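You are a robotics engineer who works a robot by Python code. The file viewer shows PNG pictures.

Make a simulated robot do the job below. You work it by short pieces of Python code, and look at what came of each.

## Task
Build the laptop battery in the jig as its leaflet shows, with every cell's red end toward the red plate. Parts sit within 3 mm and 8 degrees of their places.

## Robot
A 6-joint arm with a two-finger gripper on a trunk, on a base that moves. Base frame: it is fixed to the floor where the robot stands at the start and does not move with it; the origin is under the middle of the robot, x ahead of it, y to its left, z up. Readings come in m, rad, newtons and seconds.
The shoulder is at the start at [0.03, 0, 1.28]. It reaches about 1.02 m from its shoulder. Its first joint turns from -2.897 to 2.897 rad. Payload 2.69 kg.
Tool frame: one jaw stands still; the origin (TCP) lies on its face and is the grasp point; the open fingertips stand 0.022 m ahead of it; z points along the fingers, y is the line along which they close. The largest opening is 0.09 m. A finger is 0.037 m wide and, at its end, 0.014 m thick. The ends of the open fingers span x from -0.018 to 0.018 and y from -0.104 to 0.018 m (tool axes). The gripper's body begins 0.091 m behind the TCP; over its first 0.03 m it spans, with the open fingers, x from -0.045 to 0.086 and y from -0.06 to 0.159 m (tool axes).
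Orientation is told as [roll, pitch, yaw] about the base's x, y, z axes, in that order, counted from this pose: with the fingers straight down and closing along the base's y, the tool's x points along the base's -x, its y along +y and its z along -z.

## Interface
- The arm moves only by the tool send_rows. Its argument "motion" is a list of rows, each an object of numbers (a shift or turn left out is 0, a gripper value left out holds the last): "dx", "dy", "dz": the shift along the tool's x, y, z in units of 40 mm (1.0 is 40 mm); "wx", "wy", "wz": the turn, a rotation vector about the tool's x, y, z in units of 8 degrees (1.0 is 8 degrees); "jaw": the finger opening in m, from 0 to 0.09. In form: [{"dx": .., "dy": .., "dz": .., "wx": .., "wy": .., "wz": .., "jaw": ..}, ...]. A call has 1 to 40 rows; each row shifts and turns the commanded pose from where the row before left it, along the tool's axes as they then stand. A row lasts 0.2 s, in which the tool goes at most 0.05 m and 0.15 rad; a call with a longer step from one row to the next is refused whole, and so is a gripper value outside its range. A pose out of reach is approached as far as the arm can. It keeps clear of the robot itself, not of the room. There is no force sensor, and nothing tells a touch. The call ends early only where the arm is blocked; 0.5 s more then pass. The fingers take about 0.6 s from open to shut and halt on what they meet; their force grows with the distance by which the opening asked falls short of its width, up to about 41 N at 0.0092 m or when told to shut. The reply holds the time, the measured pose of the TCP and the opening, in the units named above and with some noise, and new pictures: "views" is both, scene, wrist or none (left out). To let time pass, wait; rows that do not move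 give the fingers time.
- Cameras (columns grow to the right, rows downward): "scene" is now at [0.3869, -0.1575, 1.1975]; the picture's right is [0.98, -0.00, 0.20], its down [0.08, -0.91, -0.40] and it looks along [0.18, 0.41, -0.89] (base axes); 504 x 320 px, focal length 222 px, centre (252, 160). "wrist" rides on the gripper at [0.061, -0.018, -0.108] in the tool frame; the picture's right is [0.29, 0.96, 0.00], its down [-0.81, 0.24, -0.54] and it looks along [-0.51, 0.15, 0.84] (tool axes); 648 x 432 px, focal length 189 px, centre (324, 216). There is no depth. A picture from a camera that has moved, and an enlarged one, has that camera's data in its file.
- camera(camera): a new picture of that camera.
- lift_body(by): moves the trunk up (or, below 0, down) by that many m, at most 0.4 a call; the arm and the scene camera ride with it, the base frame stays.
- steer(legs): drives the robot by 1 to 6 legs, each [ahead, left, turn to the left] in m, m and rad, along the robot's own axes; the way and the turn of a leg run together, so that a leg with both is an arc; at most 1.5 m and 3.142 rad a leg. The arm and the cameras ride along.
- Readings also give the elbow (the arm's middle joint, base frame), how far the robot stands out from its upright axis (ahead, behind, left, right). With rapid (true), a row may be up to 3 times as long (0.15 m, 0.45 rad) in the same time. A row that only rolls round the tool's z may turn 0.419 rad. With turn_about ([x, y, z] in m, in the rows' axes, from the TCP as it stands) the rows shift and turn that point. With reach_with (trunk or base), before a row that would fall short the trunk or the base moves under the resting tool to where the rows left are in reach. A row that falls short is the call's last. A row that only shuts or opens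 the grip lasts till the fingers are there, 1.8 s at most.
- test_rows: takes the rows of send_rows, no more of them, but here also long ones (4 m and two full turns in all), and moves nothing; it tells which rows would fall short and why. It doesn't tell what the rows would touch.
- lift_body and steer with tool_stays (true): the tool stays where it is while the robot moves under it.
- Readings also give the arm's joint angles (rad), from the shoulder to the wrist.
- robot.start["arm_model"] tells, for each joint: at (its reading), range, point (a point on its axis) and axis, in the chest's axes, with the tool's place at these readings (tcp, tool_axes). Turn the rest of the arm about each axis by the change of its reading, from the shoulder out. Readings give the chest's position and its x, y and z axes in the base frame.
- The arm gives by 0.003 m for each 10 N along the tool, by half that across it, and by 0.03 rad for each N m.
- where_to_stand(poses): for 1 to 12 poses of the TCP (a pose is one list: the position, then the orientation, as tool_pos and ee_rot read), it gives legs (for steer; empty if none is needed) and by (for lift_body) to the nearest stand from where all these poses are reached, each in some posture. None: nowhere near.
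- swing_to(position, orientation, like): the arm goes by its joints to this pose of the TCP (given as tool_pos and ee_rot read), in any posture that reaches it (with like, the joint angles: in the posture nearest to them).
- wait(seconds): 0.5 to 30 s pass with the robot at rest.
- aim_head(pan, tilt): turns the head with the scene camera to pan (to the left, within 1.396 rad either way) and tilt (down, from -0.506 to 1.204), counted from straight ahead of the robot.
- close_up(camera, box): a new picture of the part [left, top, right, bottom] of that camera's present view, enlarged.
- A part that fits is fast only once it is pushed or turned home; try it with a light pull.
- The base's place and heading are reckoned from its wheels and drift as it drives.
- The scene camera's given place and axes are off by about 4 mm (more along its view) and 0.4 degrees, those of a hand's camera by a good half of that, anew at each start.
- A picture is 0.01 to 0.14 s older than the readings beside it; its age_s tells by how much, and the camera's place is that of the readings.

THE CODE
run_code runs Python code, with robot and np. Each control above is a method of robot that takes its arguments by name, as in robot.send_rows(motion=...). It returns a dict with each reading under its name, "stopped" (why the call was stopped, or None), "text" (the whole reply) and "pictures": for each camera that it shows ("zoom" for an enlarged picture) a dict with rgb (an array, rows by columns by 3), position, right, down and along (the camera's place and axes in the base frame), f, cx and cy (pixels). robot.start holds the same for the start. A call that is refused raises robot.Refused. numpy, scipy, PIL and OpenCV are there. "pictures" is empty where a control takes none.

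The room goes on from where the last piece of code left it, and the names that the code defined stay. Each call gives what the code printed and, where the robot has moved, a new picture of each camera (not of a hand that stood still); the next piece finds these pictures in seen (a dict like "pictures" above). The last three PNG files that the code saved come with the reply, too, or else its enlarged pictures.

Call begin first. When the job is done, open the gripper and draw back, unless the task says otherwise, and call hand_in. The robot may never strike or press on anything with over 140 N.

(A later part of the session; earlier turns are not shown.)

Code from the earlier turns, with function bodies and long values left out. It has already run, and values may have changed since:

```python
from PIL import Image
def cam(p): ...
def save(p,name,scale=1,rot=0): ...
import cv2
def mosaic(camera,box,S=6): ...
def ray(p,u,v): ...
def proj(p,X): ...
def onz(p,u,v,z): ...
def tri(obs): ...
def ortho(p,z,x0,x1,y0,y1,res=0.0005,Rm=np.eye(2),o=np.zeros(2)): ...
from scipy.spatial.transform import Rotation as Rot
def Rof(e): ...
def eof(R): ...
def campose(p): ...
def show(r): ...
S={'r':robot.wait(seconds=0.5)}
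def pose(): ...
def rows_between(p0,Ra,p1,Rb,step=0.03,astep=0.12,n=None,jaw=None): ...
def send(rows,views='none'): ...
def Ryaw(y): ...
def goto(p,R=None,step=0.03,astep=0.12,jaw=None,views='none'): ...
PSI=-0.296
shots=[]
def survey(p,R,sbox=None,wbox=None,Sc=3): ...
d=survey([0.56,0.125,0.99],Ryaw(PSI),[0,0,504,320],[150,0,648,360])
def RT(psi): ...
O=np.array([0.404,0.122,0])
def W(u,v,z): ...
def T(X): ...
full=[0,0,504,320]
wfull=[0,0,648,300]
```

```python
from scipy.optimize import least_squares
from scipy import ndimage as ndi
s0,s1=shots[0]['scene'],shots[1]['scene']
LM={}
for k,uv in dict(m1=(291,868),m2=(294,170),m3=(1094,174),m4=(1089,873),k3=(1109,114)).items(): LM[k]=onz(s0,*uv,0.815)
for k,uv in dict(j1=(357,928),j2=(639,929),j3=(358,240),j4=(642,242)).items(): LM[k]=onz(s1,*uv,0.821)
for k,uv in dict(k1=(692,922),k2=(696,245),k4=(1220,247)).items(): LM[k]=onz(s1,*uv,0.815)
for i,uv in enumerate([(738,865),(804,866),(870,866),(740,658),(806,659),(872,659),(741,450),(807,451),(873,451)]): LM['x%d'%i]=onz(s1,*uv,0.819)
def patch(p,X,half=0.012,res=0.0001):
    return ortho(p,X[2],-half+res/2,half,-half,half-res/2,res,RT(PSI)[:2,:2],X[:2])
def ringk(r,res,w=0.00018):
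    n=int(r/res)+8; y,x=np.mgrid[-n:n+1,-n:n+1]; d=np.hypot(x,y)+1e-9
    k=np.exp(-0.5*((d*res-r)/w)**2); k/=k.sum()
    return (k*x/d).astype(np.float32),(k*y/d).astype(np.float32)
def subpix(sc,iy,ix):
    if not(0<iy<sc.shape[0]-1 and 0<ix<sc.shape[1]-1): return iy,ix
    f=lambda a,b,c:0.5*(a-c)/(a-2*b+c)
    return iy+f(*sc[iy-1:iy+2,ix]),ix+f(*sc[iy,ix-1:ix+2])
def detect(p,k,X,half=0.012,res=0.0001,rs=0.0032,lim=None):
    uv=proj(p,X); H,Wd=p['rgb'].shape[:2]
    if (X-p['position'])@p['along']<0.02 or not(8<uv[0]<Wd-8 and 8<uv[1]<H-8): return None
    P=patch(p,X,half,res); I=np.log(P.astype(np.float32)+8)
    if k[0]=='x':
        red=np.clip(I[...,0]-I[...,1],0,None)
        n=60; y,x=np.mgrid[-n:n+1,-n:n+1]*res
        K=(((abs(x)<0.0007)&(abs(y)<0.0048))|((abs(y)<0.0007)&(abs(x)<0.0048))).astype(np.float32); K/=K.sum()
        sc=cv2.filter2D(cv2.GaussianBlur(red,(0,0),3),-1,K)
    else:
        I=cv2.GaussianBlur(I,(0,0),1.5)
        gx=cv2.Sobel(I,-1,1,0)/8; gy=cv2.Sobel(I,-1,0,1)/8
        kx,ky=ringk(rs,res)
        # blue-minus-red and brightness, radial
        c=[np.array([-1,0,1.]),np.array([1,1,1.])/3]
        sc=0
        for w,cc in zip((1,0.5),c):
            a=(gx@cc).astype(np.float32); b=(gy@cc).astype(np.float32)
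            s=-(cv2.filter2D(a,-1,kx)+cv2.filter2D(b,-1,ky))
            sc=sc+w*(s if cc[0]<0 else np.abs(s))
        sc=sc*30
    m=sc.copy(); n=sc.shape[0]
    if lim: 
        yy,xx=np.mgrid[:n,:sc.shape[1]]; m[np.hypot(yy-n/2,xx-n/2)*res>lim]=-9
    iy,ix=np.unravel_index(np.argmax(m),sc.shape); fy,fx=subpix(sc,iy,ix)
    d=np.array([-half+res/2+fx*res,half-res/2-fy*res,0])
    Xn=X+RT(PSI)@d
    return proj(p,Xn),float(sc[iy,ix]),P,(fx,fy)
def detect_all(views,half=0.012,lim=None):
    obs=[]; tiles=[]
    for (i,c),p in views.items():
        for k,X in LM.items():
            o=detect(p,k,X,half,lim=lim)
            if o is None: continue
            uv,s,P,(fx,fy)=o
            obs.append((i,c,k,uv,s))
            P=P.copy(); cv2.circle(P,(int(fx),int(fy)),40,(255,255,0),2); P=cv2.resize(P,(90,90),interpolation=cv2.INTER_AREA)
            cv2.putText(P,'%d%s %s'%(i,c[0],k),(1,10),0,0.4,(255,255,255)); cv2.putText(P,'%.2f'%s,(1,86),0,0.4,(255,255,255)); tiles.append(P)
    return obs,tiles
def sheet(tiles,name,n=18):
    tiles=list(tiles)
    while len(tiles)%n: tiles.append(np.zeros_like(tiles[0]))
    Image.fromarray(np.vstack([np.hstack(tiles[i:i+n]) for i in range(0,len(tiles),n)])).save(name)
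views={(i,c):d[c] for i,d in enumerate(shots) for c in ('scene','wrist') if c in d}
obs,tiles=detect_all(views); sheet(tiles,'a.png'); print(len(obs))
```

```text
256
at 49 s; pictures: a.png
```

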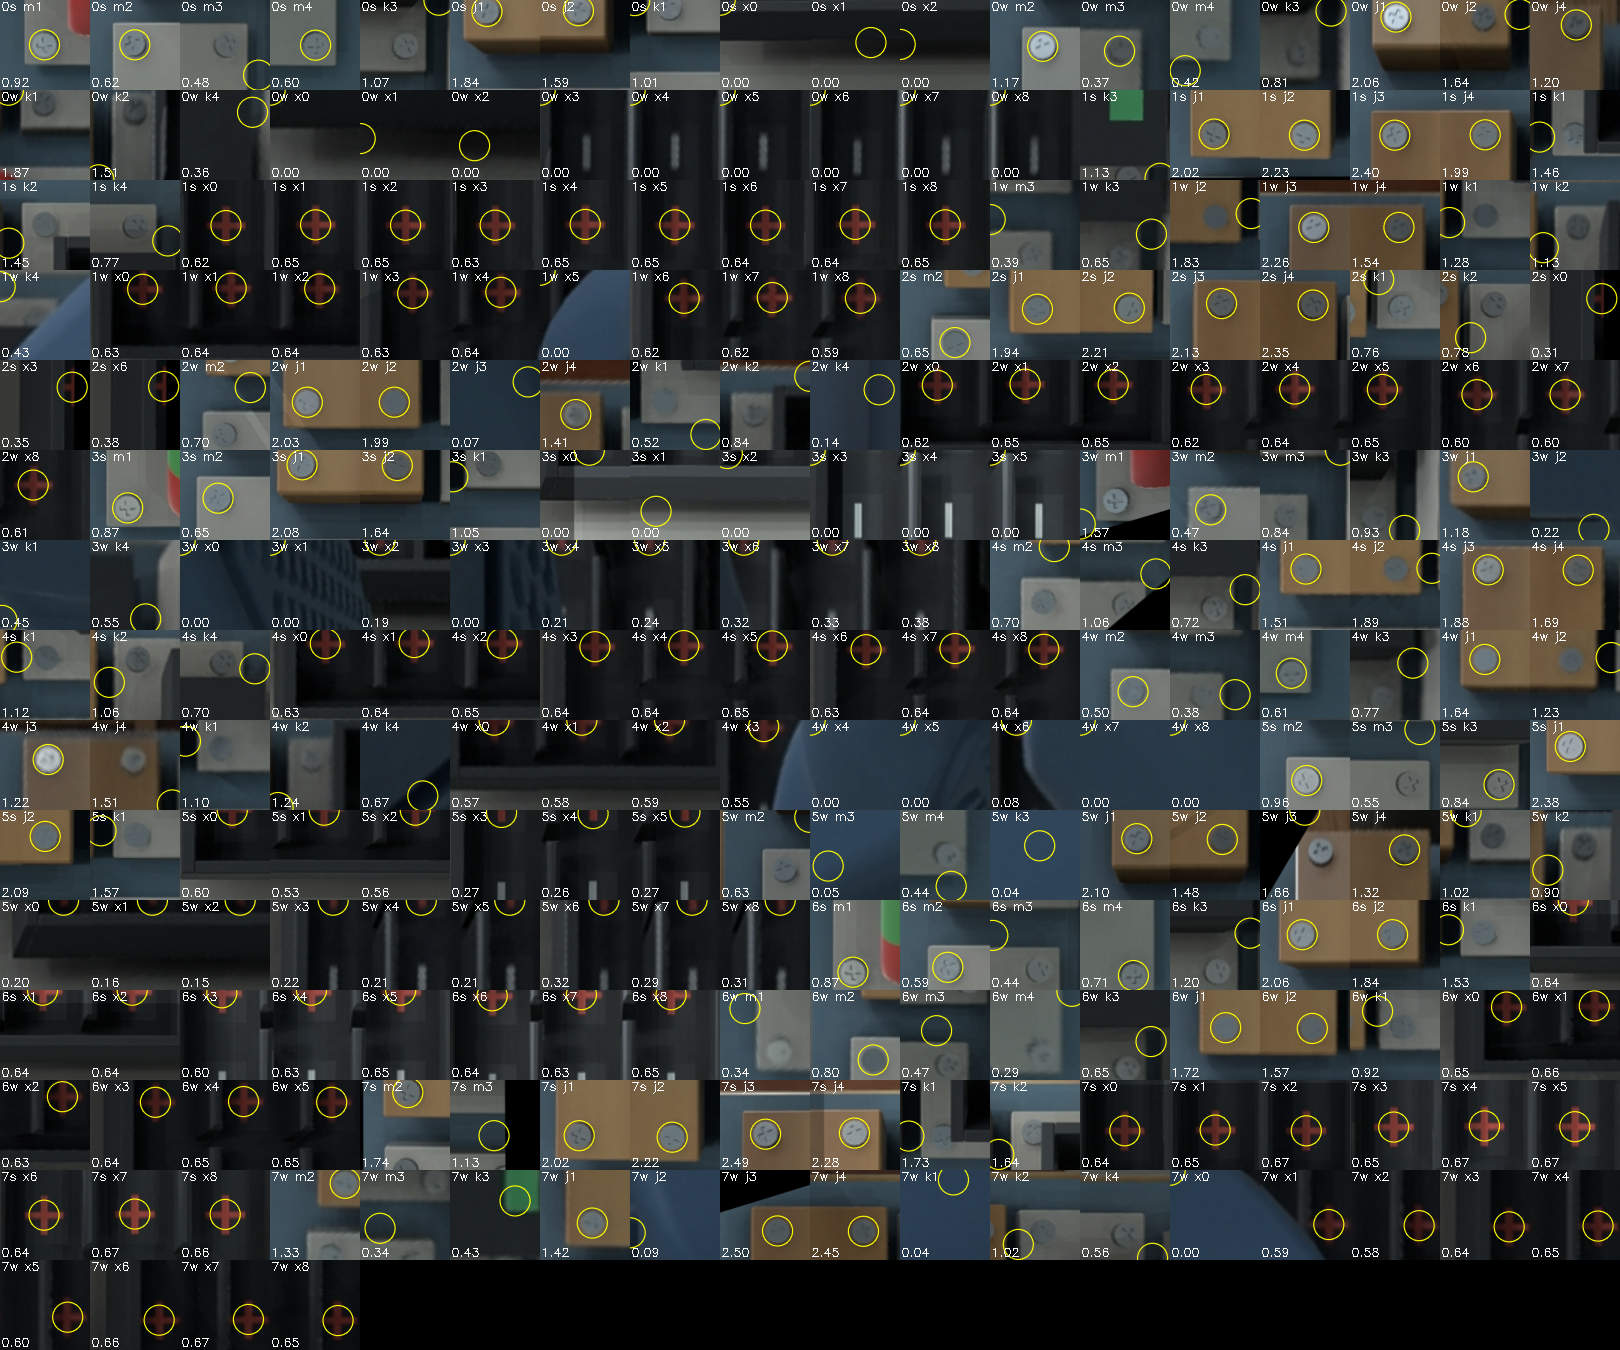

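```python
def avg_mount(c):
    ts=[];Rs=[]
    for d in shots:
        t=np.array(d['r']['tool_pos']);R=Rof(d['r']['ee_rot']); p,Rc=campose(d[c]); ts.append(R.T@(p-t)); Rs.append(R.T@Rc)
    return np.mean(ts,0),Rot.from_matrix(Rs).mean().as_matrix(),np.std(ts,0),np.std((Rot.from_matrix(Rs).mean().inv()*Rot.from_matrix(Rs)).as_rotvec(),0)
NOM={c:avg_mount(c) for c in ('scene','wrist')}
for c in NOM: print(c,[np.round(a,4) for a in NOM[c]])
def read_pose(d):
    R=Rof(d['r']['ee_rot']); ts=[np.array(d['r']['tool_pos'])]; Rs=[R]
    for c in ('scene','wrist'):
        if c in d:
            p,Rc=campose(d[c]); Rs.append(Rc@NOM[c][1].T)
    R=Rot.from_matrix(Rs).mean().as_matrix()
    for c in ('scene','wrist'):
        if c in d: ts.append(np.array(d[c]['position'])-R@NOM[c][0])
    return np.mean(ts,0),R
def mkcam(p,t,R,mt,mR,fs=1.0):
    q=dict(p); Rc=R@mR; q['position']=t+R@mt; q['right'],q['down'],q['along']=Rc.T; q['f']=p['f']*fs; return q
def BA(obs,sp=0.0007,sr=0.002,sf=1e-4,spx=0.4):
    keys=sorted(set(o[2] for o in obs)); n=len(shots); RP=[read_pose(d) for d in shots]
    def unpack(x):
        M={c:(NOM[c][0]+x[7*j:7*j+3],NOM[c][1]@Rot.from_rotvec(x[7*j+3:7*j+6]).as_matrix(),1+x[7*j+6]) for j,c in enumerate(('scene','wrist'))}
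        P=[(RP[i][0]+x[14+6*i:17+6*i],Rot.from_rotvec(x[17+6*i:20+6*i]).as_matrix()@RP[i][1]) for i in range(n)]
        Lm={k:LM[k]+x[14+6*n+3*j:17+6*n+3*j] for j,k in enumerate(keys)}
        V={(i,c):mkcam(shots[i][c],*P[i],*M[c]) for i in range(n) for c in ('scene','wrist') if c in shots[i]}
        return M,P,Lm,V
    def res(x):
        M,P,Lm,V=unpack(x)
        e=np.concatenate([(proj(V[i,c],Lm[k])-uv)/spx for i,c,k,uv,s in obs])
        e=e/np.sqrt(np.sqrt(1+(e/2)**2))/ (1+(e/6)**2)**0.2
        pri=[x[:7]/([0.004]*3+[0.007]*3+[sf]),x[7:14]/([0.0025]*3+[0.004]*3+[sf]),(x[14:14+6*n].reshape(n,6)/([sp]*3+[sr]*3)).ravel(),x[14+6*n:]/0.1]
        return np.concatenate([e]+pri)
    sol=least_squares(res,np.zeros(14+6*n+3*len(keys)),x_scale=0.001,max_nfev=60)
    M,P,Lm,V=unpack(sol.x)
    e=np.array([proj(V[i,c],Lm[k])-uv for i,c,k,uv,s in obs])
    sd=np.sqrt(np.diag(np.linalg.inv(sol.jac.T@sol.jac)))
    print('med err',np.median(np.linalg.norm(e,axis=1)),'n>1.5',(np.linalg.norm(e,axis=1)>1.5).sum(),len(e))
    print('mount',np.round(sol.x[:14]*1000,2).reshape(2,7),'\nsd',np.round(sd[:14]*1000,2).reshape(2,7)); print(np.round(sol.x[14:14+6*n].reshape(n,6)*1000,2))
    return M,P,Lm,V,e
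good=[o for o in obs if (o[2][0]=='x' and o[4]>0.6 and o[0] in(1,2,4,7)) or (o[2][0]=='j' and o[4]>1.3 and (o[0],o[1][0],o[2]) not in [(0,'w','j2'),(1,'w','j2'),(4,'s','j2'),(4,'w','j4'),(5,'w','j3')]) or (o[0],o[1][0],o[2]) in [(0,'s','m1'),(0,'s','m2'),(0,'s','m4'),(0,'w','m2'),(0,'w','m3'),(2,'s','m2'),(3,'s','m1'),(3,'s','m2'),(3,'w','m2'),(4,'w','m2'),(4,'w','m4'),(5,'s','m2'),(6,'s','m1'),(6,'s','m2'),(6,'s','m4'),(6,'w','m2')]]
good=[o for o in good if o[2]!='m3']
M,P,Lm,V,e=BA(good)
for k in Lm: print(k,np.round(T(Lm[k])*1000,1))
```

```text
scene [array([-1.000e-04,  1.152e-01, -7.160e-02]), array([[-1.0e+00,  7.0e-04, -2.1e-03],
       [-7.0e-04, -1.0e+00, -6.0e-04],
       [-2.1e-03, -6.0e-04,  1.0e+00]]), array([0.0007, 0.0005, 0.0004]), array([0.0009, 0.001 , 0.0012])]
wrist [array([ 0.0604, -0.0181, -0.108 ]), array([[ 0.2874, -0.8082, -0.514 ],
       [ 0.9578,  0.2425,  0.1542],
       [ 0.    , -0.5367,  0.8438]]), array([0.001 , 0.0007, 0.001 ]), array([0.0013, 0.0015, 0.0008])]
med err 0.2598602793454079 n>1.5 18 100
mount [[ 0.64 -0.55  2.88 -6.1  -4.49 -1.57  0.  ]
 [ 0.01 -0.09 -1.07  1.13 -0.54 -3.22  0.  ]] 
sd [[0.35 0.36 2.12 1.06 0.99 2.08 0.1 ]
 [0.49 0.45 2.11 1.4  1.41 1.85 0.1 ]]
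[[ 0.02 -0.25  0.11  1.4  -1.01 -0.91]
 [-0.57 -0.28  0.23  1.29  0.21  1.27]
 [ 0.31  1.3  -0.52 -1.42 -2.14  0.05]
 [-0.01 -0.37  0.06 -0.95 -0.04 -0.86]
 [-0.24 -0.38 -0.37  1.59  0.15  0.45]
 [-0.23  0.22  0.65 -0.6   0.65  0.57]
 [ 0.41  0.33 -0.14 -1.62  0.6   0.03]
 [ 0.31 -0.58 -0.02  1.16  1.6   0.15]]
j1 [  5.3   8.2 826.1]
j2 [103.3   8.2 825.9]
j3 [  5.6 246.  826.7]
j4 [103.3 246.2 826.1]
m1 [ 5.000e-01 -2.769e+02  8.208e+02]
m2 [  1.4 -14.9 821.3]
m4 [ 302.5 -279.7  817.7]
x0 [138.   34.3 832. ]
x1 [160.2  34.3 832. ]
x2 [182.5  34.2 831.9]
x3 [138.1 104.3 832.2]
x4 [160.3 104.3 832.2]
x5 [182.5 104.4 832.3]
x6 [138.1 174.3 832.5]
x7 [160.3 174.3 832.5]
x8 [182.4 174.3 832.5]
at 49 s; pictures: none, as the robot has not moved
```

```python
def Rt(yaw,ax=0,ay=0): return Ryaw(PSI+yaw)@Rot.from_rotvec([ax,ay,0]).as_matrix()
wf=[110,0,648,284]
survey(W(0.10,0.02,1.0),Rt(0,0.45,0),full,wf)
survey(W(0.10,-0.12,1.0),Rt(0,-0.45,0),full,wf)
survey(W(0.08,0.0,1.0),Rt(0,0,-0.45),full,wf)
survey(W(0.16,0.0,1.0),Rt(0,0,0.4),full,wf)
goto(W(0.1,0,1.0),Rt(0))
save(np.zeros((8,8,3),np.uint8),'z.png')
```

```text
8 [-0.0001 -0.0017  0.0027] [-0.45, 0.006, -0.301] [-0.393, 0.827, 0.0, 1.796, -0.447, 0.871, 1.044]
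9 [ 0.0012  0.002  -0.0003] [0.448, -0.005, -0.299] [0.284, 0.684, 0.0, 2.208, 1.117, 0.503, -1.049]
10 [-0.0034 -0.0393  0.0005] [0.173, -0.28, -0.314] [-0.108, 0.614, 0.0, 2.351, 2.85, 0.159, -2.449]
11 [-0.0759 -0.0154  0.0002] [0.16, -0.246, -0.31] [-0.108, 0.614, 0.0, 2.316, 2.599, 0.094, -2.196]
at 60 s; pictures: scene, wrist, z.png
```

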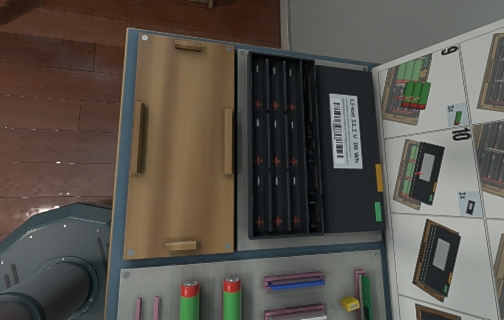

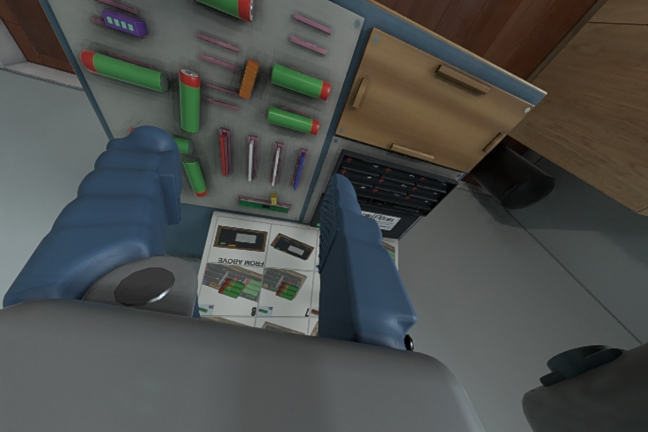

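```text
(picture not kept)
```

```python
print(S['r']['text'])
p0,Ra=pose()
r=robot.test_rows(motion=rows_between(p0,Ra,W(0.1,0,1.0),Rt(0))); print(r['text'])
```

```text
time: 60.3
tool_pos: [0.4807, 0.063, 1.0004]
ee_rot: [0.15, -0.228, -0.306]
width: 0.0899
joint angles: [-0.113, 0.616, 0.0, 2.299, 2.37, 0.065, -1.96]
elbow: [0.2949, 0.0303, 1.5893]
out of reach, approached as far as the arm can: row 1 (row 1: the arm can't take that pose from this posture; short by 0.009 m and 0.07 rad)
joints allow a turn about the tool's z of: [5.061, -1.222]
trunk travel left (down, up): [-0.348, 0.192]
robot x, y, heading: [0.0004, 0.0013, 0.005]
stands out: [0.537, 0.27, 0.27, 0.27]
chest position: [0.0029, -0.0003, 1.2796]
chest axes: [[1.0, 0.0, -0.0028], [0.0, 1.0, -0.0003], [0.0028, 0.0003, 1.0]]
head pan, tilt: [-0.002, 0.0]
would fall short: row 1, 2, 3 (row 1: the arm can't take that pose from this posture; short by 0.01 m and 0.087 rad; another posture of the arm reaches the last pose; with reach_with the robot looks for a place from which the rows are in reach)
at 60 s; pictures: scene, wrist
```

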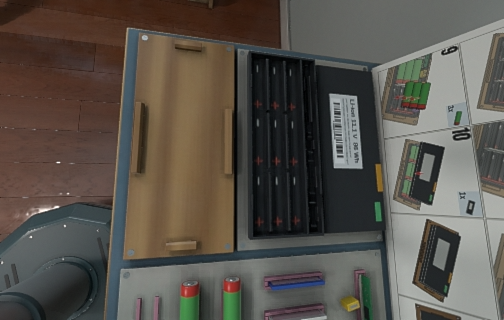

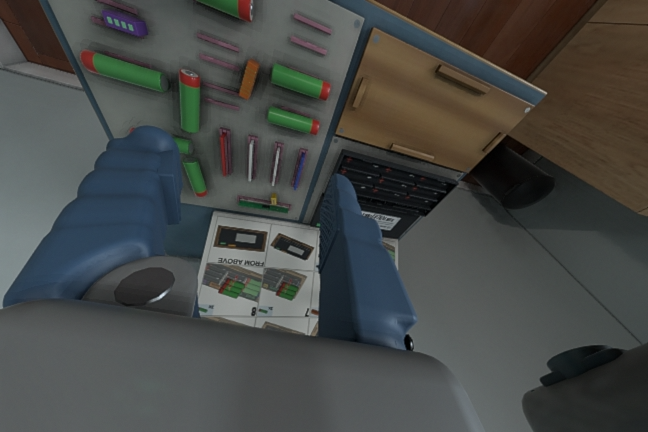

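```python
def send(rows,views='none',**kw):
    for i in range(0,len(rows),40):
        r=robot.send_rows(motion=rows[i:i+40],views=views,**kw); S['r']=r
        if r['stopped'] or 'out of reach' in r['text'] or 'short' in r['text']:
            print('STOPPED',r['stopped'],r['text']); raise RuntimeError('stopped')
    return r
r=robot.swing_to(position=[0.48,0.063,1.05],orientation=[0,0,PSI],like=[-0.12,0.6,0,2.0,0,0.5,0.42]); S['r']=r
print(r['text'])
r=robot.lift_body(by=-0.22,tool_stays=True); S['r']=r
print(r['text'])
```

```text
time: 63.8
tool_pos: [0.4798, 0.0629, 1.0488]
ee_rot: [0.003, 0.004, -0.298]
width: 0.0899
joint angles: [-0.138, 0.55, 0.0, 2.119, 0.005, 0.473, 0.431]
elbow: [0.2718, 0.0342, 1.6083]
trunk travel left (down, up): [-0.348, 0.192]
robot x, y, heading: [0.0004, 0.0013, 0.005]
stands out: [0.564, 0.27, 0.27, 0.27]
chest position: [0.003, -0.0003, 1.2796]
chest axes: [[1.0, 0.0, -0.0029], [0.0, 1.0, -0.0003], [0.0029, 0.0003, 1.0]]
head pan, tilt: [-0.002, 0.0]
time: 67.6
tool_pos: [0.4788, 0.0644, 1.0498]
ee_rot: [0.003, 0.004, -0.298]
width: 0.0899
joint angles: [-0.14, 0.18, 0.0, 1.941, 0.003, 1.019, 0.436]
elbow: [0.1443, 0.0165, 1.4499]
trunk travel left (down, up): [-0.128, 0.412]
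robot x, y, heading: [0.0004, 0.0013, 0.005]
stands out: [0.563, 0.27, 0.27, 0.27]
chest position: [0.0013, -0.0005, 1.0591]
chest axes: [[1.0, 0.0, -0.0022], [0.0, 1.0, -0.0003], [0.0022, 0.0003, 1.0]]
head pan, tilt: [-0.002, 0.0]
at 68 s; pictures: scene, wrist
```

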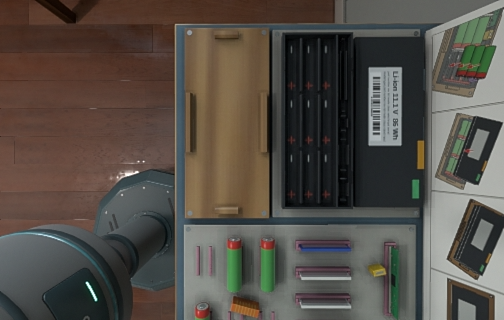

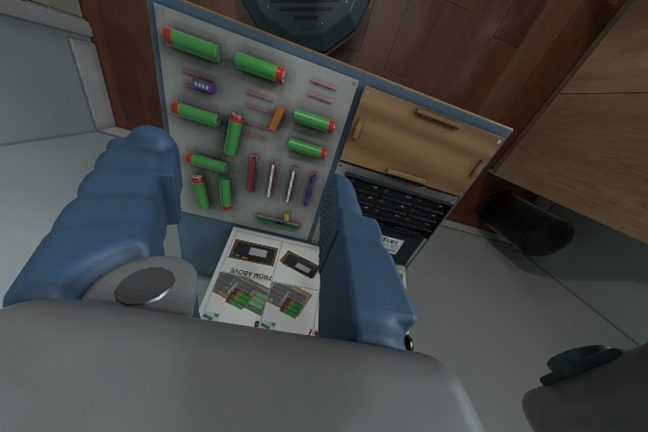

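```python
survey(W(0.08,0.0,1.0),Rt(0,0,-0.4),full,wf)
survey(W(0.12,0.0,1.0),Rt(0,0,0.4),full,wf)
goto(W(0.1,0,1.0),Rt(0))
for k in LM:
    if k in Lm: LM[k]=Lm[k]
ZM=0.8205
for k,uv in dict(m3=(1094,174),m4=(1089,873),k3=(1109,114)).items(): LM[k]=onz(V[0,'scene'],*uv,ZM)
for k,uv in dict(k1=(692,922),k2=(696,245),k4=(1220,247)).items(): LM[k]=onz(V[1,'scene'],*uv,ZM)
def detect(p,k,X,half=0.008,res=0.0001,rs=0.003,lim=0.003):
    uv=proj(p,X); H,Wd=p['rgb'].shape[:2]
    if (X-p['position'])@p['along']<0.02 or not(8<uv[0]<Wd-8 and 8<uv[1]<H-8): return None
    P=patch(p,X,half,res); I=np.log(P.astype(np.float32)+8)
    if k[0]=='x':
        red=np.clip(I[...,0]-I[...,1],0,None)
        n=60; y,x=np.mgrid[-n:n+1,-n:n+1]*res
        K=(((abs(x)<0.0007)&(abs(y)<0.0048))|((abs(y)<0.0007)&(abs(x)<0.0048))).astype(np.float32); K/=K.sum()
        sc=cv2.filter2D(cv2.GaussianBlur(red,(0,0),3),-1,K)
    else:
        I=cv2.GaussianBlur(I,(0,0),2.0)
        c=(I[...,2]-I[...,0]).astype(np.float32); g=I.mean(-1).astype(np.float32)
        G=[(cv2.Sobel(a,-1,1,0)/8,cv2.Sobel(a,-1,0,1)/8) for a in (c,g)]
        sc=0; N=36
        for a in np.arange(N)*2*np.pi/N:
            ca,sa=np.cos(a),np.sin(a)
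            e=np.clip(-(G[0][0]*ca+G[0][1]*sa),0,None)+0.25*np.abs(G[1][0]*ca+G[1][1]*sa)
            e=np.sqrt(e.astype(np.float32))
            sc=sc+cv2.warpAffine(e,np.float32([[1,0,-ca*rs/res],[0,1,-sa*rs/res]]),e.shape[::-1])/N
        sc=cv2.GaussianBlur(sc*10,(0,0),1.0)
    m=sc.copy(); n=sc.shape[0]
    yy,xx=np.mgrid[:n,:sc.shape[1]]; m[np.hypot(yy-n/2,xx-n/2)*res>lim]=-9
    iy,ix=np.unravel_index(np.argmax(m),sc.shape); fy,fx=subpix(sc,iy,ix)
    if not(abs(fy-iy)<1 and abs(fx-ix)<1): return None
    d=np.array([-half+res/2+fx*res,half-res/2-fy*res,0])
    return proj(p,X+RT(PSI)@d),float(sc[iy,ix]),P,(fx,fy)
def detect_all(views,half=0.009,lim=0.003):
    obs=[]; tiles=[]
    for (i,c),p in views.items():
        for k,X in LM.items():
            o=detect(p,k,X,half,lim=lim)
            if o is None: continue
            uv,s,P,(fx,fy)=o
            if s<(0.57 if k[0]=='x' else 0.9 if k[0]=='j' else 0.62): continue
            obs.append((i,c,k,uv,s))
            P=P.copy(); cv2.circle(P,(int(fx),int(fy)),40,(255,255,0),2); P=cv2.resize(P,(70,70),interpolation=cv2.INTER_AREA)
            cv2.putText(P,'%d%s %s'%(i,c[0],k),(1,10),0,0.4,(255,255,255)); cv2.putText(P,'%.2f'%s,(1,68),0,0.4,(255,255,255)); tiles.append(P)
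    return obs,tiles
views={(i,c):mkcam(d[c],*read_pose(d),*M[c]) for i,d in enumerate(shots) for c in ('scene','wrist') if c in d}
obs,tiles=detect_all(views,lim=0.004); print(len(obs))
M,P,Lm,V,e=BA(obs); LM.update(Lm)
obs,tiles=detect_all(V,lim=0.0015); sheet(tiles,'a.png',24)
M,P,Lm,V,e=BA(obs); LM.update(Lm)
for k in Lm: print(k,np.round(T(Lm[k])*1000,1))
```

```text
12 [ 0.0008 -0.0018  0.0003] [-0.008, -0.403, -0.288] [-0.335, 0.124, 0.0, 2.234, -0.508, 0.508, 1.037]
13 [ 0.0014  0.0004 -0.0012] [0.003, 0.397, -0.296] [-0.105, 0.531, 0.0, 1.611, 0.155, 1.367, 0.342]
code17:18: RuntimeWarning: invalid value encountered in scalar divide
  f=lambda a,b,c:0.5*(a-c)/(a-2*b+c)
378
med err 0.2983625500038898 n>1.5 42 378
mount [[ 0.39 -0.66  0.13 -6.32 -5.82 -1.17 -0.02]
 [-0.73  0.25 -3.44  3.6   0.25 -2.76 -0.02]] 
sd [[0.29 0.3  0.79 0.77 0.79 1.47 0.1 ]
 [0.33 0.34 0.82 0.83 1.04 1.29 0.1 ]]
[[ 0.25  0.08 -0.28  1.3  -0.9   0.54]
 [-0.62 -0.18  0.26  0.06 -0.39  0.52]
 [ 0.77  1.35 -0.12 -3.27 -1.4   0.07]
 [-0.11 -0.39  0.32  0.42 -0.74  0.45]
 [ 0.13 -0.16 -0.34  1.23  0.82  0.48]
 [-0.85  0.25  0.56 -0.03 -1.7  -0.82]
 [ 0.4  -0.04 -0.01 -0.5  -0.29 -0.52]
 [ 0.48 -0.69 -0.12  0.21  2.06 -0.33]
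 [ 0.17  0.14 -0.09 -0.8   1.1   0.26]
 [-0.38 -0.27 -0.07  0.96  0.2   0.07]
 [ 0.26  0.03 -0.08  0.26  0.46 -0.26]
 [-0.11 -0.16  0.14  0.05  0.5   0.01]
 [-0.19  0.19 -0.13  0.6  -0.44  0.4 ]
 [-0.2  -0.15 -0.04 -0.41  0.69  0.46]]
med err 0.29345628522033473 n>1.5 39 376
mount [[ 0.4  -0.64  0.13 -6.39 -5.73 -0.83 -0.02]
 [-0.69  0.3  -3.45  3.55 -0.02 -2.58 -0.03]] 
sd [[0.29 0.3  0.79 0.77 0.79 1.47 0.1 ]
 [0.34 0.34 0.82 0.83 1.03 1.29 0.1 ]]
[[ 0.19  0.07 -0.26  1.34 -0.9   0.57]
 [-0.6  -0.21  0.26  0.14 -0.43  0.45]
 [ 0.81  1.37 -0.14 -3.37 -1.43  0.08]
 [-0.12 -0.36  0.31  0.33 -0.64  0.5 ]
 [ 0.06 -0.15 -0.34  1.25  0.55  0.49]
 [-0.88  0.25  0.57 -0.03 -1.73 -0.83]
 [ 0.33 -0.05 -0.   -0.52 -0.54 -0.48]
 [ 0.59 -0.69 -0.12  0.26  2.55 -0.29]
 [ 0.17  0.16 -0.09 -0.82  1.07  0.19]
 [-0.23 -0.24 -0.03  0.81  1.01  0.12]
 [ 0.21  0.01 -0.1   0.3   0.13 -0.2 ]
 [-0.13 -0.18  0.13  0.09  0.28  0.1 ]
 [-0.19  0.16 -0.14  0.69 -0.55  0.45]
 [-0.2  -0.14 -0.05 -0.29  0.64  0.39]]
j1 [  5.3   8.2 828.9]
j2 [103.2   8.1 828.9]
j3 [  5.7 246.1 829. ]
j4 [103.6 245.8 829.1]
k1 [121.2   7.  823.8]
k2 [121.6 246.9 823.6]
k3 [306.1   6.7 823.8]
k4 [306.4 246.6 823.5]
m1 [   1.  -276.3  824.4]
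m2 [  1.2 -14.7 823.9]
m3 [301.  -15.3 823. ]
m4 [ 300.5 -277.4  823.2]
x0 [138.   34.2 835.3]
x1 [160.2  34.2 835.3]
x2 [182.4  34.2 835.2]
x3 [138.2 104.2 835.3]
x4 [160.3 104.2 835.3]
x5 [182.5 104.1 835.3]
x6 [138.3 174.1 835.3]
x7 [160.4 174.1 835.3]
x8 [182.6 174.1 835.3]
at 74 s; pictures: scene, wrist, a.png
```

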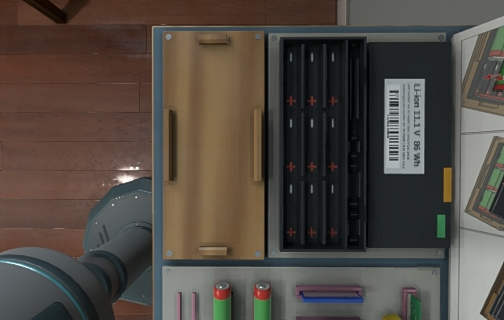

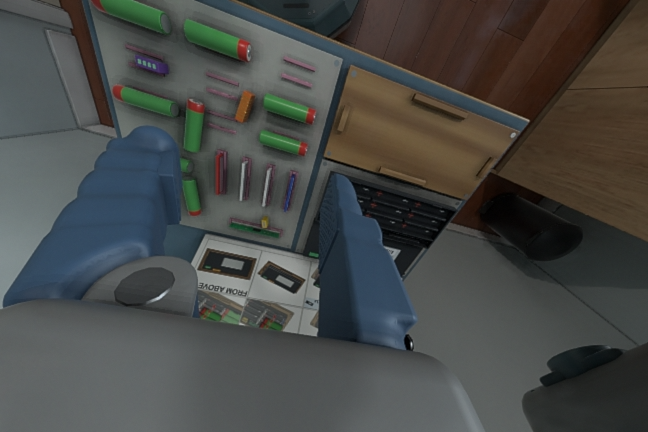

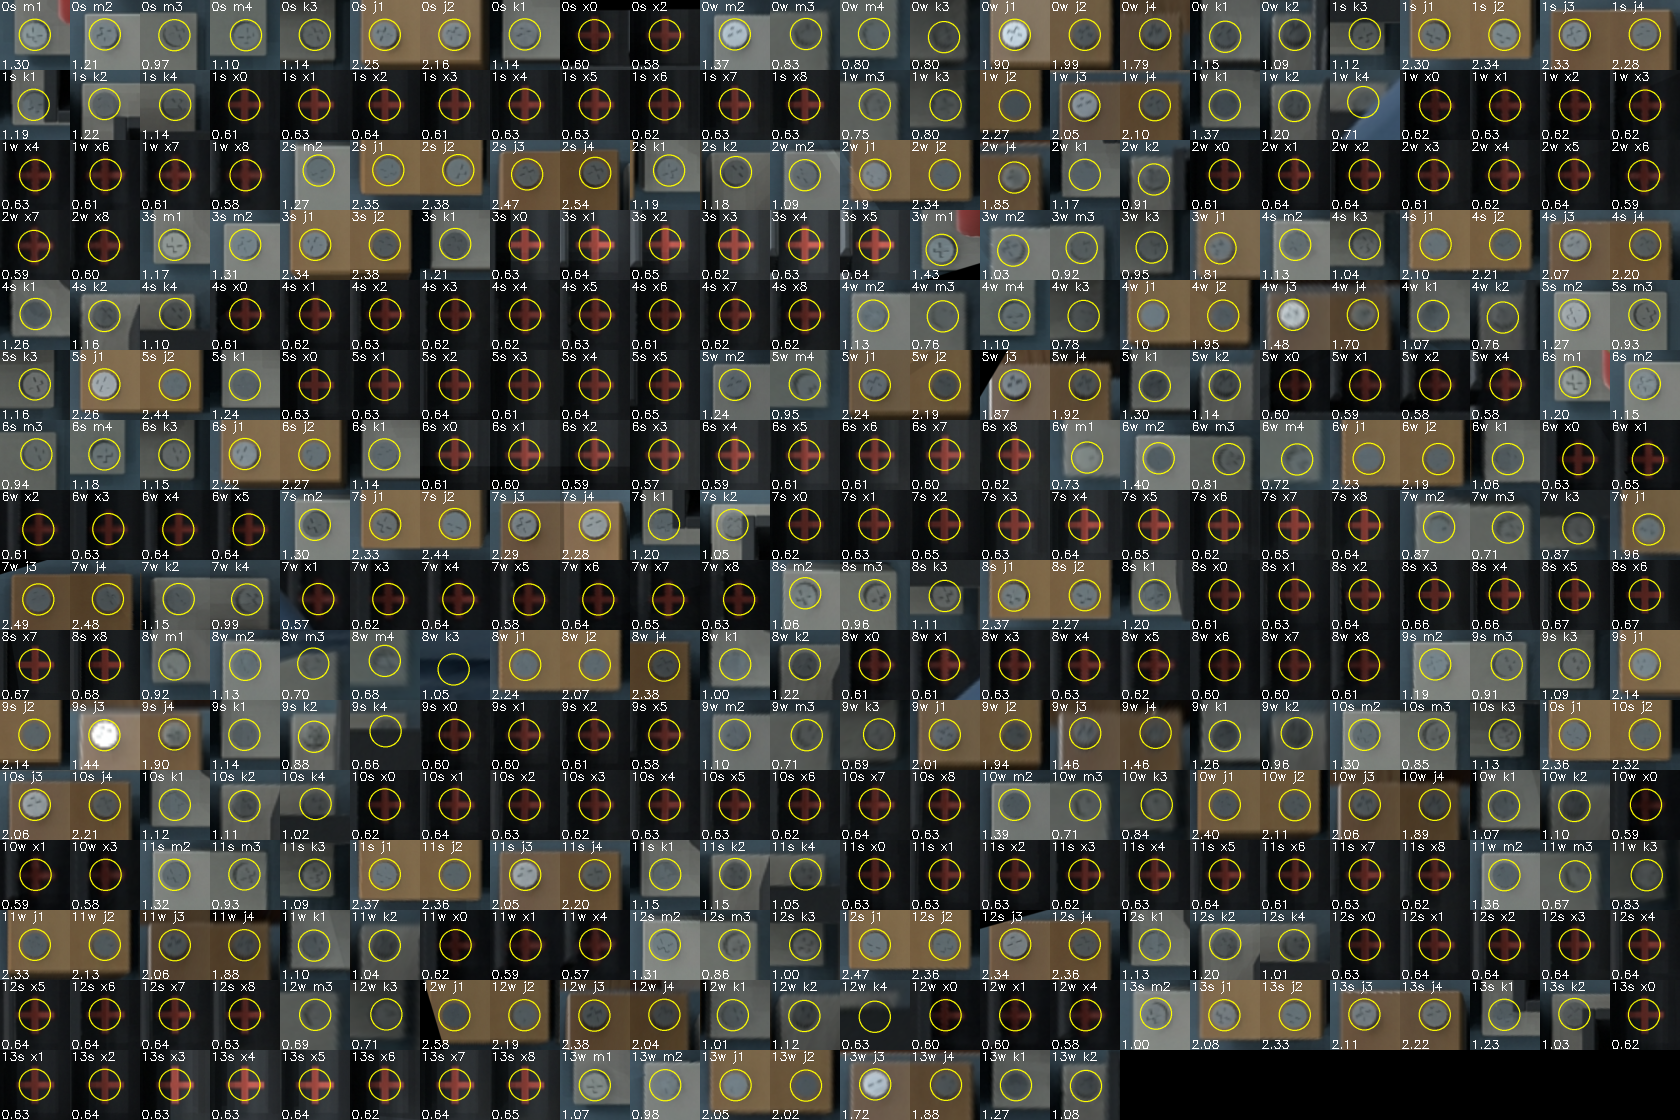

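```python
for key in V:
    ee=np.array([e[j] for j,o in enumerate(obs) if (o[0],o[1])==key]); print(key,len(ee),np.round(np.median(np.linalg.norm(ee,axis=1)),2),np.round(np.median(ee,0),2), shots[key[0]]['r']['head pan, tilt'])
def pnp(p,ob,sp=0.003,sr=0.01,spx=0.4):
    c0,Rc0=campose(p)
    def mk(x):
        q=dict(p); q['position']=c0+x[:3]; q['right'],q['down'],q['along']=(Rot.from_rotvec(x[3:]).as_matrix()@Rc0).T; return q
    X=np.array([o[0] for o in ob]); uv=np.array([o[1] for o in ob])
    def res(x):
        e=((proj(mk(x),X)-uv)/spx).ravel(); e=e/np.sqrt(np.sqrt(1+(e/2)**2))
        return np.concatenate([e,x[:3]/sp,x[3:]/sr])
    s=least_squares(res,np.zeros(6),x_scale=0.001); q=mk(s.x)
    return q,np.linalg.norm(proj(q,X)-uv,axis=1)
for i in range(len(shots)):
    q={}
    for c in ('scene','wrist'):
        q[c],ee=pnp(V[i,c],[(LM[o[2]],o[3]) for o in obs if (o[0],o[1])==(i,c)]); q[c+'e']=np.median(ee)
    cw,Rw=campose(q['wrist']); cs,Rs=campose(q['scene'])
    Rtool=Rw@M['wrist'][1].T; tt=cw-Rtool@M['wrist'][0]
    print(i,np.round([q['scenee'],q['wriste']],2),np.round((Rtool.T@(cs-tt)-M['scene'][0])*1000,2),np.round(Rot.from_matrix(Rtool.T@Rs@M['scene'][1].T).as_rotvec()*1000,1))
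```

```text
(0, 'scene') 10 0.19 [0.02 0.04] [-0.002, 0.0]
(0, 'wrist') 9 0.18 [-0.01 -0.02] [-0.002, 0.0]
(1, 'scene') 17 0.28 [0.09 0.14] [-0.002, 0.0]
(1, 'wrist') 16 0.38 [ 0.29 -0.06] [-0.002, 0.0]
(2, 'scene') 7 4.39 [-3.29 -2.73] [-0.002, 0.0]
(2, 'wrist') 15 0.27 [-0.23  0.09] [-0.002, 0.0]
(3, 'scene') 11 0.21 [-0.1   0.02] [-0.002, 0.0]
(3, 'wrist') 5 2.75 [-2.15  0.87] [-0.002, 0.0]
(4, 'scene') 18 0.31 [-0.24 -0.06] [-0.002, 0.0]
(4, 'wrist') 10 0.87 [-0.44  0.8 ] [-0.002, 0.0]
(5, 'scene') 12 0.15 [0.02 0.03] [-0.002, 0.0]
(5, 'wrist') 12 0.22 [ 0.1  -0.01] [-0.002, 0.0]
(6, 'scene') 17 0.28 [ 0.01 -0.15] [-0.002, 0.0]
(6, 'wrist') 13 3.81 [-0.13 -3.69] [-0.002, 0.0]
(7, 'scene') 16 0.41 [-0.01 -0.21] [-0.002, 0.0]
(7, 'wrist') 15 2.76 [-0.41 -2.68] [-0.002, 0.0]
(8, 'scene') 15 0.23 [-0.02 -0.06] [-0.002, 0.0]
(8, 'wrist') 18 0.29 [0.01 0.11] [-0.002, 0.0]
(9, 'scene') 14 0.24 [ 0.16 -0.06] [-0.002, 0.0]
(9, 'wrist') 9 0.38 [ 0.17 -0.31] [-0.002, 0.0]
(10, 'scene') 19 0.14 [-0.02  0.08] [-0.002, 0.0]
(10, 'wrist') 12 0.29 [ 0.13 -0.03] [-0.002, 0.0]
(11, 'scene') 19 0.11 [-0.04  0.07] [-0.002, 0.0]
(11, 'wrist') 12 0.27 [ 0.13 -0.01] [-0.002, 0.0]
(12, 'scene') 19 0.16 [-0.07  0.09] [-0.002, 0.0]
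(12, 'wrist') 12 0.4 [0.17 0.23] [-0.002, 0.0]
(13, 'scene') 16 0.15 [0.07 0.02] [-0.002, 0.0]
(13, 'wrist') 8 0.45 [ 0.26 -0.34] [-0.002, 0.0]
0 [0.25 0.22] [-0.38 -0.28  0.26] [-1.   1.3  0. ]
1 [0.15 0.19] [-0.07 -0.22  0.04] [-0.1  0.1 -0.7]
2 [0.22 0.13] [ 0.88  0.34 -0.29] [-2.6  0.8  0.7]
3 [0.12 0.09] [ 1.    0.78 -0.07] [-0.3  0.5 -1.1]
4 [0.06 0.24] [-0.24 -0.31 -0.46] [-1.3  2.7 -0.2]
5 [0.14 0.21] [-0.09 -0.09  0.  ] [ 0.   0.2 -0.1]
6 [0.21 0.11] [-1.17  1.07 -0.01] [ 0.2 -0.2  0.3]
7 [0.15 0.22] [-0.95  1.11 -0.08] [ 0.1 -0.8 -0.4]
8 [0.12 0.18] [-0.41 -0.21  0.22] [-1.2  1.7 -1.5]
9 [0.2  0.21] [-0.35 -0.14 -0.67] [-0.2  0.5  1.1]
10 [0.1  0.16] [-0.05  0.02 -0.29] [ 0.7  0.  -0.3]
11 [0.12 0.18] [ 0.06  0.02 -0.24] [ 0.7 -0.3 -0.2]
12 [0.17 0.3 ] [ 0.09  0.03 -0.15] [ 0.8 -0.  -0.5]
13 [0.14 0.15] [-0.88 -0.05 -0.2 ] [0.3 2.6 0.4]
at 74 s; pictures: none, as the robot has not moved
```

```python
tl=[]
for i in (0,2,3,5,6,7,12):
    p=shots[i]['wrist']; x=int(p['cx']); y=int(p['cy'])
    tl.append(cv2.resize(p['rgb'][y-140:y+70,x-25:x+50],None,fx=3,fy=3,interpolation=cv2.INTER_CUBIC))
Image.fromarray(np.hstack(tl)).save('a.png')
def mkcam(p,t,R,mt,mR,wo=np.zeros(3),wr=np.zeros(3)):
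    q=dict(p); Rc=Rot.from_rotvec(wr).as_matrix()@R@mR; q['position']=t+R@mt+wo; q['right'],q['down'],q['along']=Rc.T; return q
def BA(obs,sp=0.0005,sr=0.0015,spx=0.3):
    keys=sorted(set(o[2] for o in obs)); n=len(shots); RP=[read_pose(d) for d in shots]; N=18
    def unpack(x):
        M={c:(NOM[c][0]+x[6*j:6*j+3],NOM[c][1]@Rot.from_rotvec(x[6*j+3:6*j+6]).as_matrix())+((x[12:15],x[15:18]) if j==0 else ()) for j,c in enumerate(('scene','wrist'))}
        P=[(RP[i][0]+x[N+6*i:N+3+6*i],Rot.from_rotvec(x[N+3+6*i:N+6+6*i]).as_matrix()@RP[i][1]) for i in range(n)]
        Lm={k:LM[k]+x[N+6*n+3*j:N+3+6*n+3*j] for j,k in enumerate(keys)}
        V={(i,c):mkcam(shots[i][c],*P[i],*M[c]) for i in range(n) for c in ('scene','wrist') if c in shots[i]}
        return M,P,Lm,V
    def res(x):
        M,P,Lm,V=unpack(x)
        e=np.concatenate([(proj(V[i,c],Lm[k])-uv)/spx for i,c,k,uv,s in obs])
        e=e/np.sqrt(np.sqrt(1+(e/2)**2))
        pri=[x[:6]/([0.004]*3+[0.007]*3),x[6:12]/([0.0025]*3+[0.004]*3),x[12:18]/([0.004]*3+[0.005]*3),(x[N:N+6*n].reshape(n,6)/([sp]*3+[sr]*3)).ravel(),x[N+6*n:]/0.1]
        return np.concatenate([e]+pri)
    sol=least_squares(res,np.zeros(N+6*n+3*len(keys)),x_scale=0.001,max_nfev=60)
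    M,P,Lm,V=unpack(sol.x)
    e=np.array([proj(V[i,c],Lm[k])-uv for i,c,k,uv,s in obs])
    sd=np.sqrt(np.diag(np.linalg.inv(sol.jac.T@sol.jac)))
    print('med err',np.median(np.linalg.norm(e,axis=1)),'n>1',(np.linalg.norm(e,axis=1)>1).sum(),len(e))
    print('mount',np.round(sol.x[:N]*1000,2).reshape(3,6),'\nsd',np.round(sd[:N]*1000,2).reshape(3,6)); print(np.round(sol.x[N:N+6*n].reshape(n,6)*1000,2))
    return M,P,Lm,V,e
M,P,Lm,V,e=BA(obs); LM.update(Lm)
obs,tiles=detect_all(V,lim=0.001)
obs=[o for o in obs if np.linalg.norm(proj(V[o[0],o[1]],LM[o[2]])-o[3])<1.2]
M,P,Lm,V,e=BA(obs); LM.update(Lm)
for k in Lm: print(k,np.round(T(Lm[k])*1000,2))
```

```text
med err 0.1330343700468335 n>1 9 376
mount [[ 0.76 -0.35 -0.24 -6.07 -4.27  0.17]
 [-0.21 -0.45 -3.34  2.8  -0.83 -1.5 ]
 [-0.14 -1.17 -0.35  0.11  0.58 -0.24]] 
sd [[0.21 0.21 0.59 0.57 0.58 1.13]
 [0.24 0.25 0.61 0.61 0.78 0.99]
 [0.07 0.07 0.07 0.26 0.29 0.23]]
[[ 0.18 -0.03 -0.14  0.73 -0.16  0.68]
 [-0.33 -0.22  0.21 -0.01 -0.41  0.41]
 [ 0.28  0.55  0.17  0.08 -0.29 -0.55]
 [ 0.15 -0.19  0.13  0.13  0.08  0.06]
 [ 0.09  0.07 -0.17  0.28  0.47  0.19]
 [-0.79  0.23  0.52 -0.53 -1.12 -0.84]
 [ 0.2  -0.12  0.21  0.63  0.06  0.17]
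 [ 0.19 -0.28 -0.22  0.2  -0.17 -0.67]
 [ 0.22  0.13 -0.21 -1.01  1.04 -0.53]
 [-0.16 -0.12 -0.04  0.22  0.78  0.56]
 [ 0.28  0.01 -0.19  0.03 -0.24 -0.02]
 [-0.05 -0.19  0.05 -0.15  0.    0.28]
 [-0.08  0.18 -0.11  0.23 -0.62  0.42]
 [-0.18 -0.01 -0.2  -0.51  0.32  0.44]]
med err 0.1234682877202946 n>1 1 370
mount [[ 0.8  -0.37 -0.19 -5.99 -4.16  0.11]
 [-0.16 -0.4  -3.25  2.64 -0.95 -1.67]
 [-0.22 -1.16 -0.39  0.06  0.19 -0.19]] 
sd [[0.21 0.21 0.59 0.57 0.58 1.13]
 [0.24 0.25 0.61 0.61 0.78 0.99]
 [0.07 0.07 0.07 0.26 0.28 0.23]]
[[ 0.2  -0.04 -0.12  0.82 -0.04  0.61]
 [-0.31 -0.21  0.24 -0.08 -0.23  0.34]
 [ 0.31  0.54  0.15  0.08 -0.14 -0.5 ]
 [ 0.17 -0.15  0.12  0.05  0.07  0.08]
 [ 0.06  0.14 -0.16 -0.1   0.4   0.2 ]
 [-0.76  0.22  0.51 -0.39 -1.03 -0.92]
 [ 0.2  -0.12  0.23  0.67 -0.05  0.18]
 [ 0.25 -0.28 -0.17  0.17  0.31 -0.59]
 [ 0.21  0.11 -0.25 -0.79  0.81 -0.6 ]
 [-0.19 -0.11  0.01 -0.01  0.6   0.64]
 [ 0.25 -0.02 -0.21  0.15 -0.28 -0.  ]
 [-0.08 -0.22  0.02  0.01 -0.07  0.31]
 [-0.08  0.17 -0.11  0.3  -0.49  0.45]
 [-0.23 -0.02 -0.23 -0.49 -0.08  0.43]]
j1 [  5.21   7.55 828.46]
j2 [103.27   7.25 828.45]
j3 [  5.91 245.65 828.41]
j4 [103.95 245.34 828.47]
k1 [121.21   6.17 823.41]
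k2 [122.02 246.49 823.03]
k3 [306.33   5.65 823.61]
k4 [306.93 245.74 823.49]
m1 [ 3.7000e-01 -2.7755e+02  8.2359e+02]
m2 [  1.11 -15.44 823.51]
m3 [301.18 -16.36 822.73]
m4 [ 301.19 -279.25  822.23]
x0 [138.13  33.36 834.92]
x1 [160.33  33.31 834.91]
x2 [182.55  33.24 834.89]
x3 [138.34 103.4  834.88]
x4 [160.54 103.33 834.9 ]
x5 [182.73 103.27 834.89]
x6 [138.54 173.41 834.91]
x7 [160.73 173.35 834.89]
x8 [182.94 173.28 834.91]
at 74 s; pictures: a.png
```

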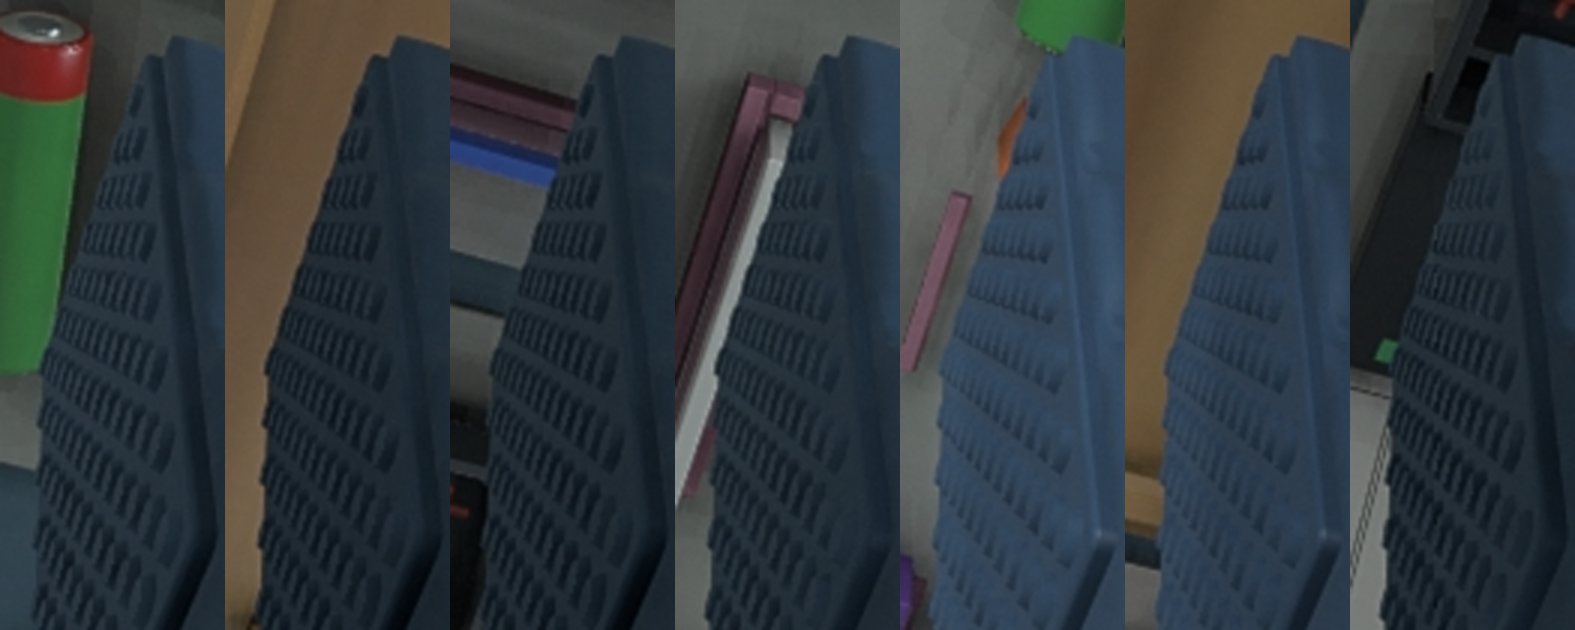

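```python
import pickle
O=np.mean([LM[k] for k in ('j1','j2','j3','j4')],0); O[2]=0
dv=LM['j3']+LM['j4']-LM['j1']-LM['j2']; PSI=float(np.arctan2(-dv[0],dv[1])); print(O,PSI)
for k in LM: print(k,np.round(T(LM[k])*1000,2),end='; ')
pickle.dump((O,PSI,LM,M,NOM),open('calib.pkl','wb'))
def jaw(w,n=3):
    return send([{'jaw':w}]+[{}]*n)
ims=[]
for w in (0.09,0.05,0.02,0.0):
    r=jaw(w); print(r['width'])
    p=mosaic('wrist',[0,110,432,350],3); ims.append(p)
G_w=ims
Image.fromarray(np.vstack([ims[0]['rgb'],ims[1]['rgb']])).save('a.png'); Image.fromarray(np.vstack([ims[2]['rgb'],ims[3]['rgb']])).save('b.png')
r=robot.aim_head(pan=0.0,tilt=0.45); print(r['head pan, tilt']); save(r['pictures']['scene'],'c.png',2)
```

```text
[0.49309541 0.22702537 0.        ] -0.298890161381989
m1 [ -53.05 -404.15  823.59]; m2 [ -53.07 -142.04  823.51]; m3 [ 247.01 -142.1   822.73]; m4 [ 247.77 -404.99  822.23]; k3 [ 252.09 -120.07  823.61]; j1 [ -49.03 -119.04  828.46]; j2 [  49.03 -119.06  828.45]; j3 [-49.02 119.07 828.41]; j4 [ 49.02 119.03 828.47]; k1 [  66.97 -120.08  823.41]; k2 [ 67.09 120.23 823.03]; k4 [252.   120.02 823.49]; x0 [ 83.81 -92.84 834.92]; x1 [106.01 -92.83 834.91]; x2 [128.23 -92.84 834.89]; x3 [ 83.82 -22.8  834.88]; x4 [106.02 -22.81 834.9 ]; x5 [128.21 -22.81 834.89]; x6 [ 83.82  47.21 834.91]; x7 [106.01  47.21 834.89]; x8 [128.22  47.2  834.91]; 0.0899
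0.0501
0.0201
0.0
[-0.002, 0.45]
at 80 s; pictures: scene, wrist, a.png, b.png, c.png
```

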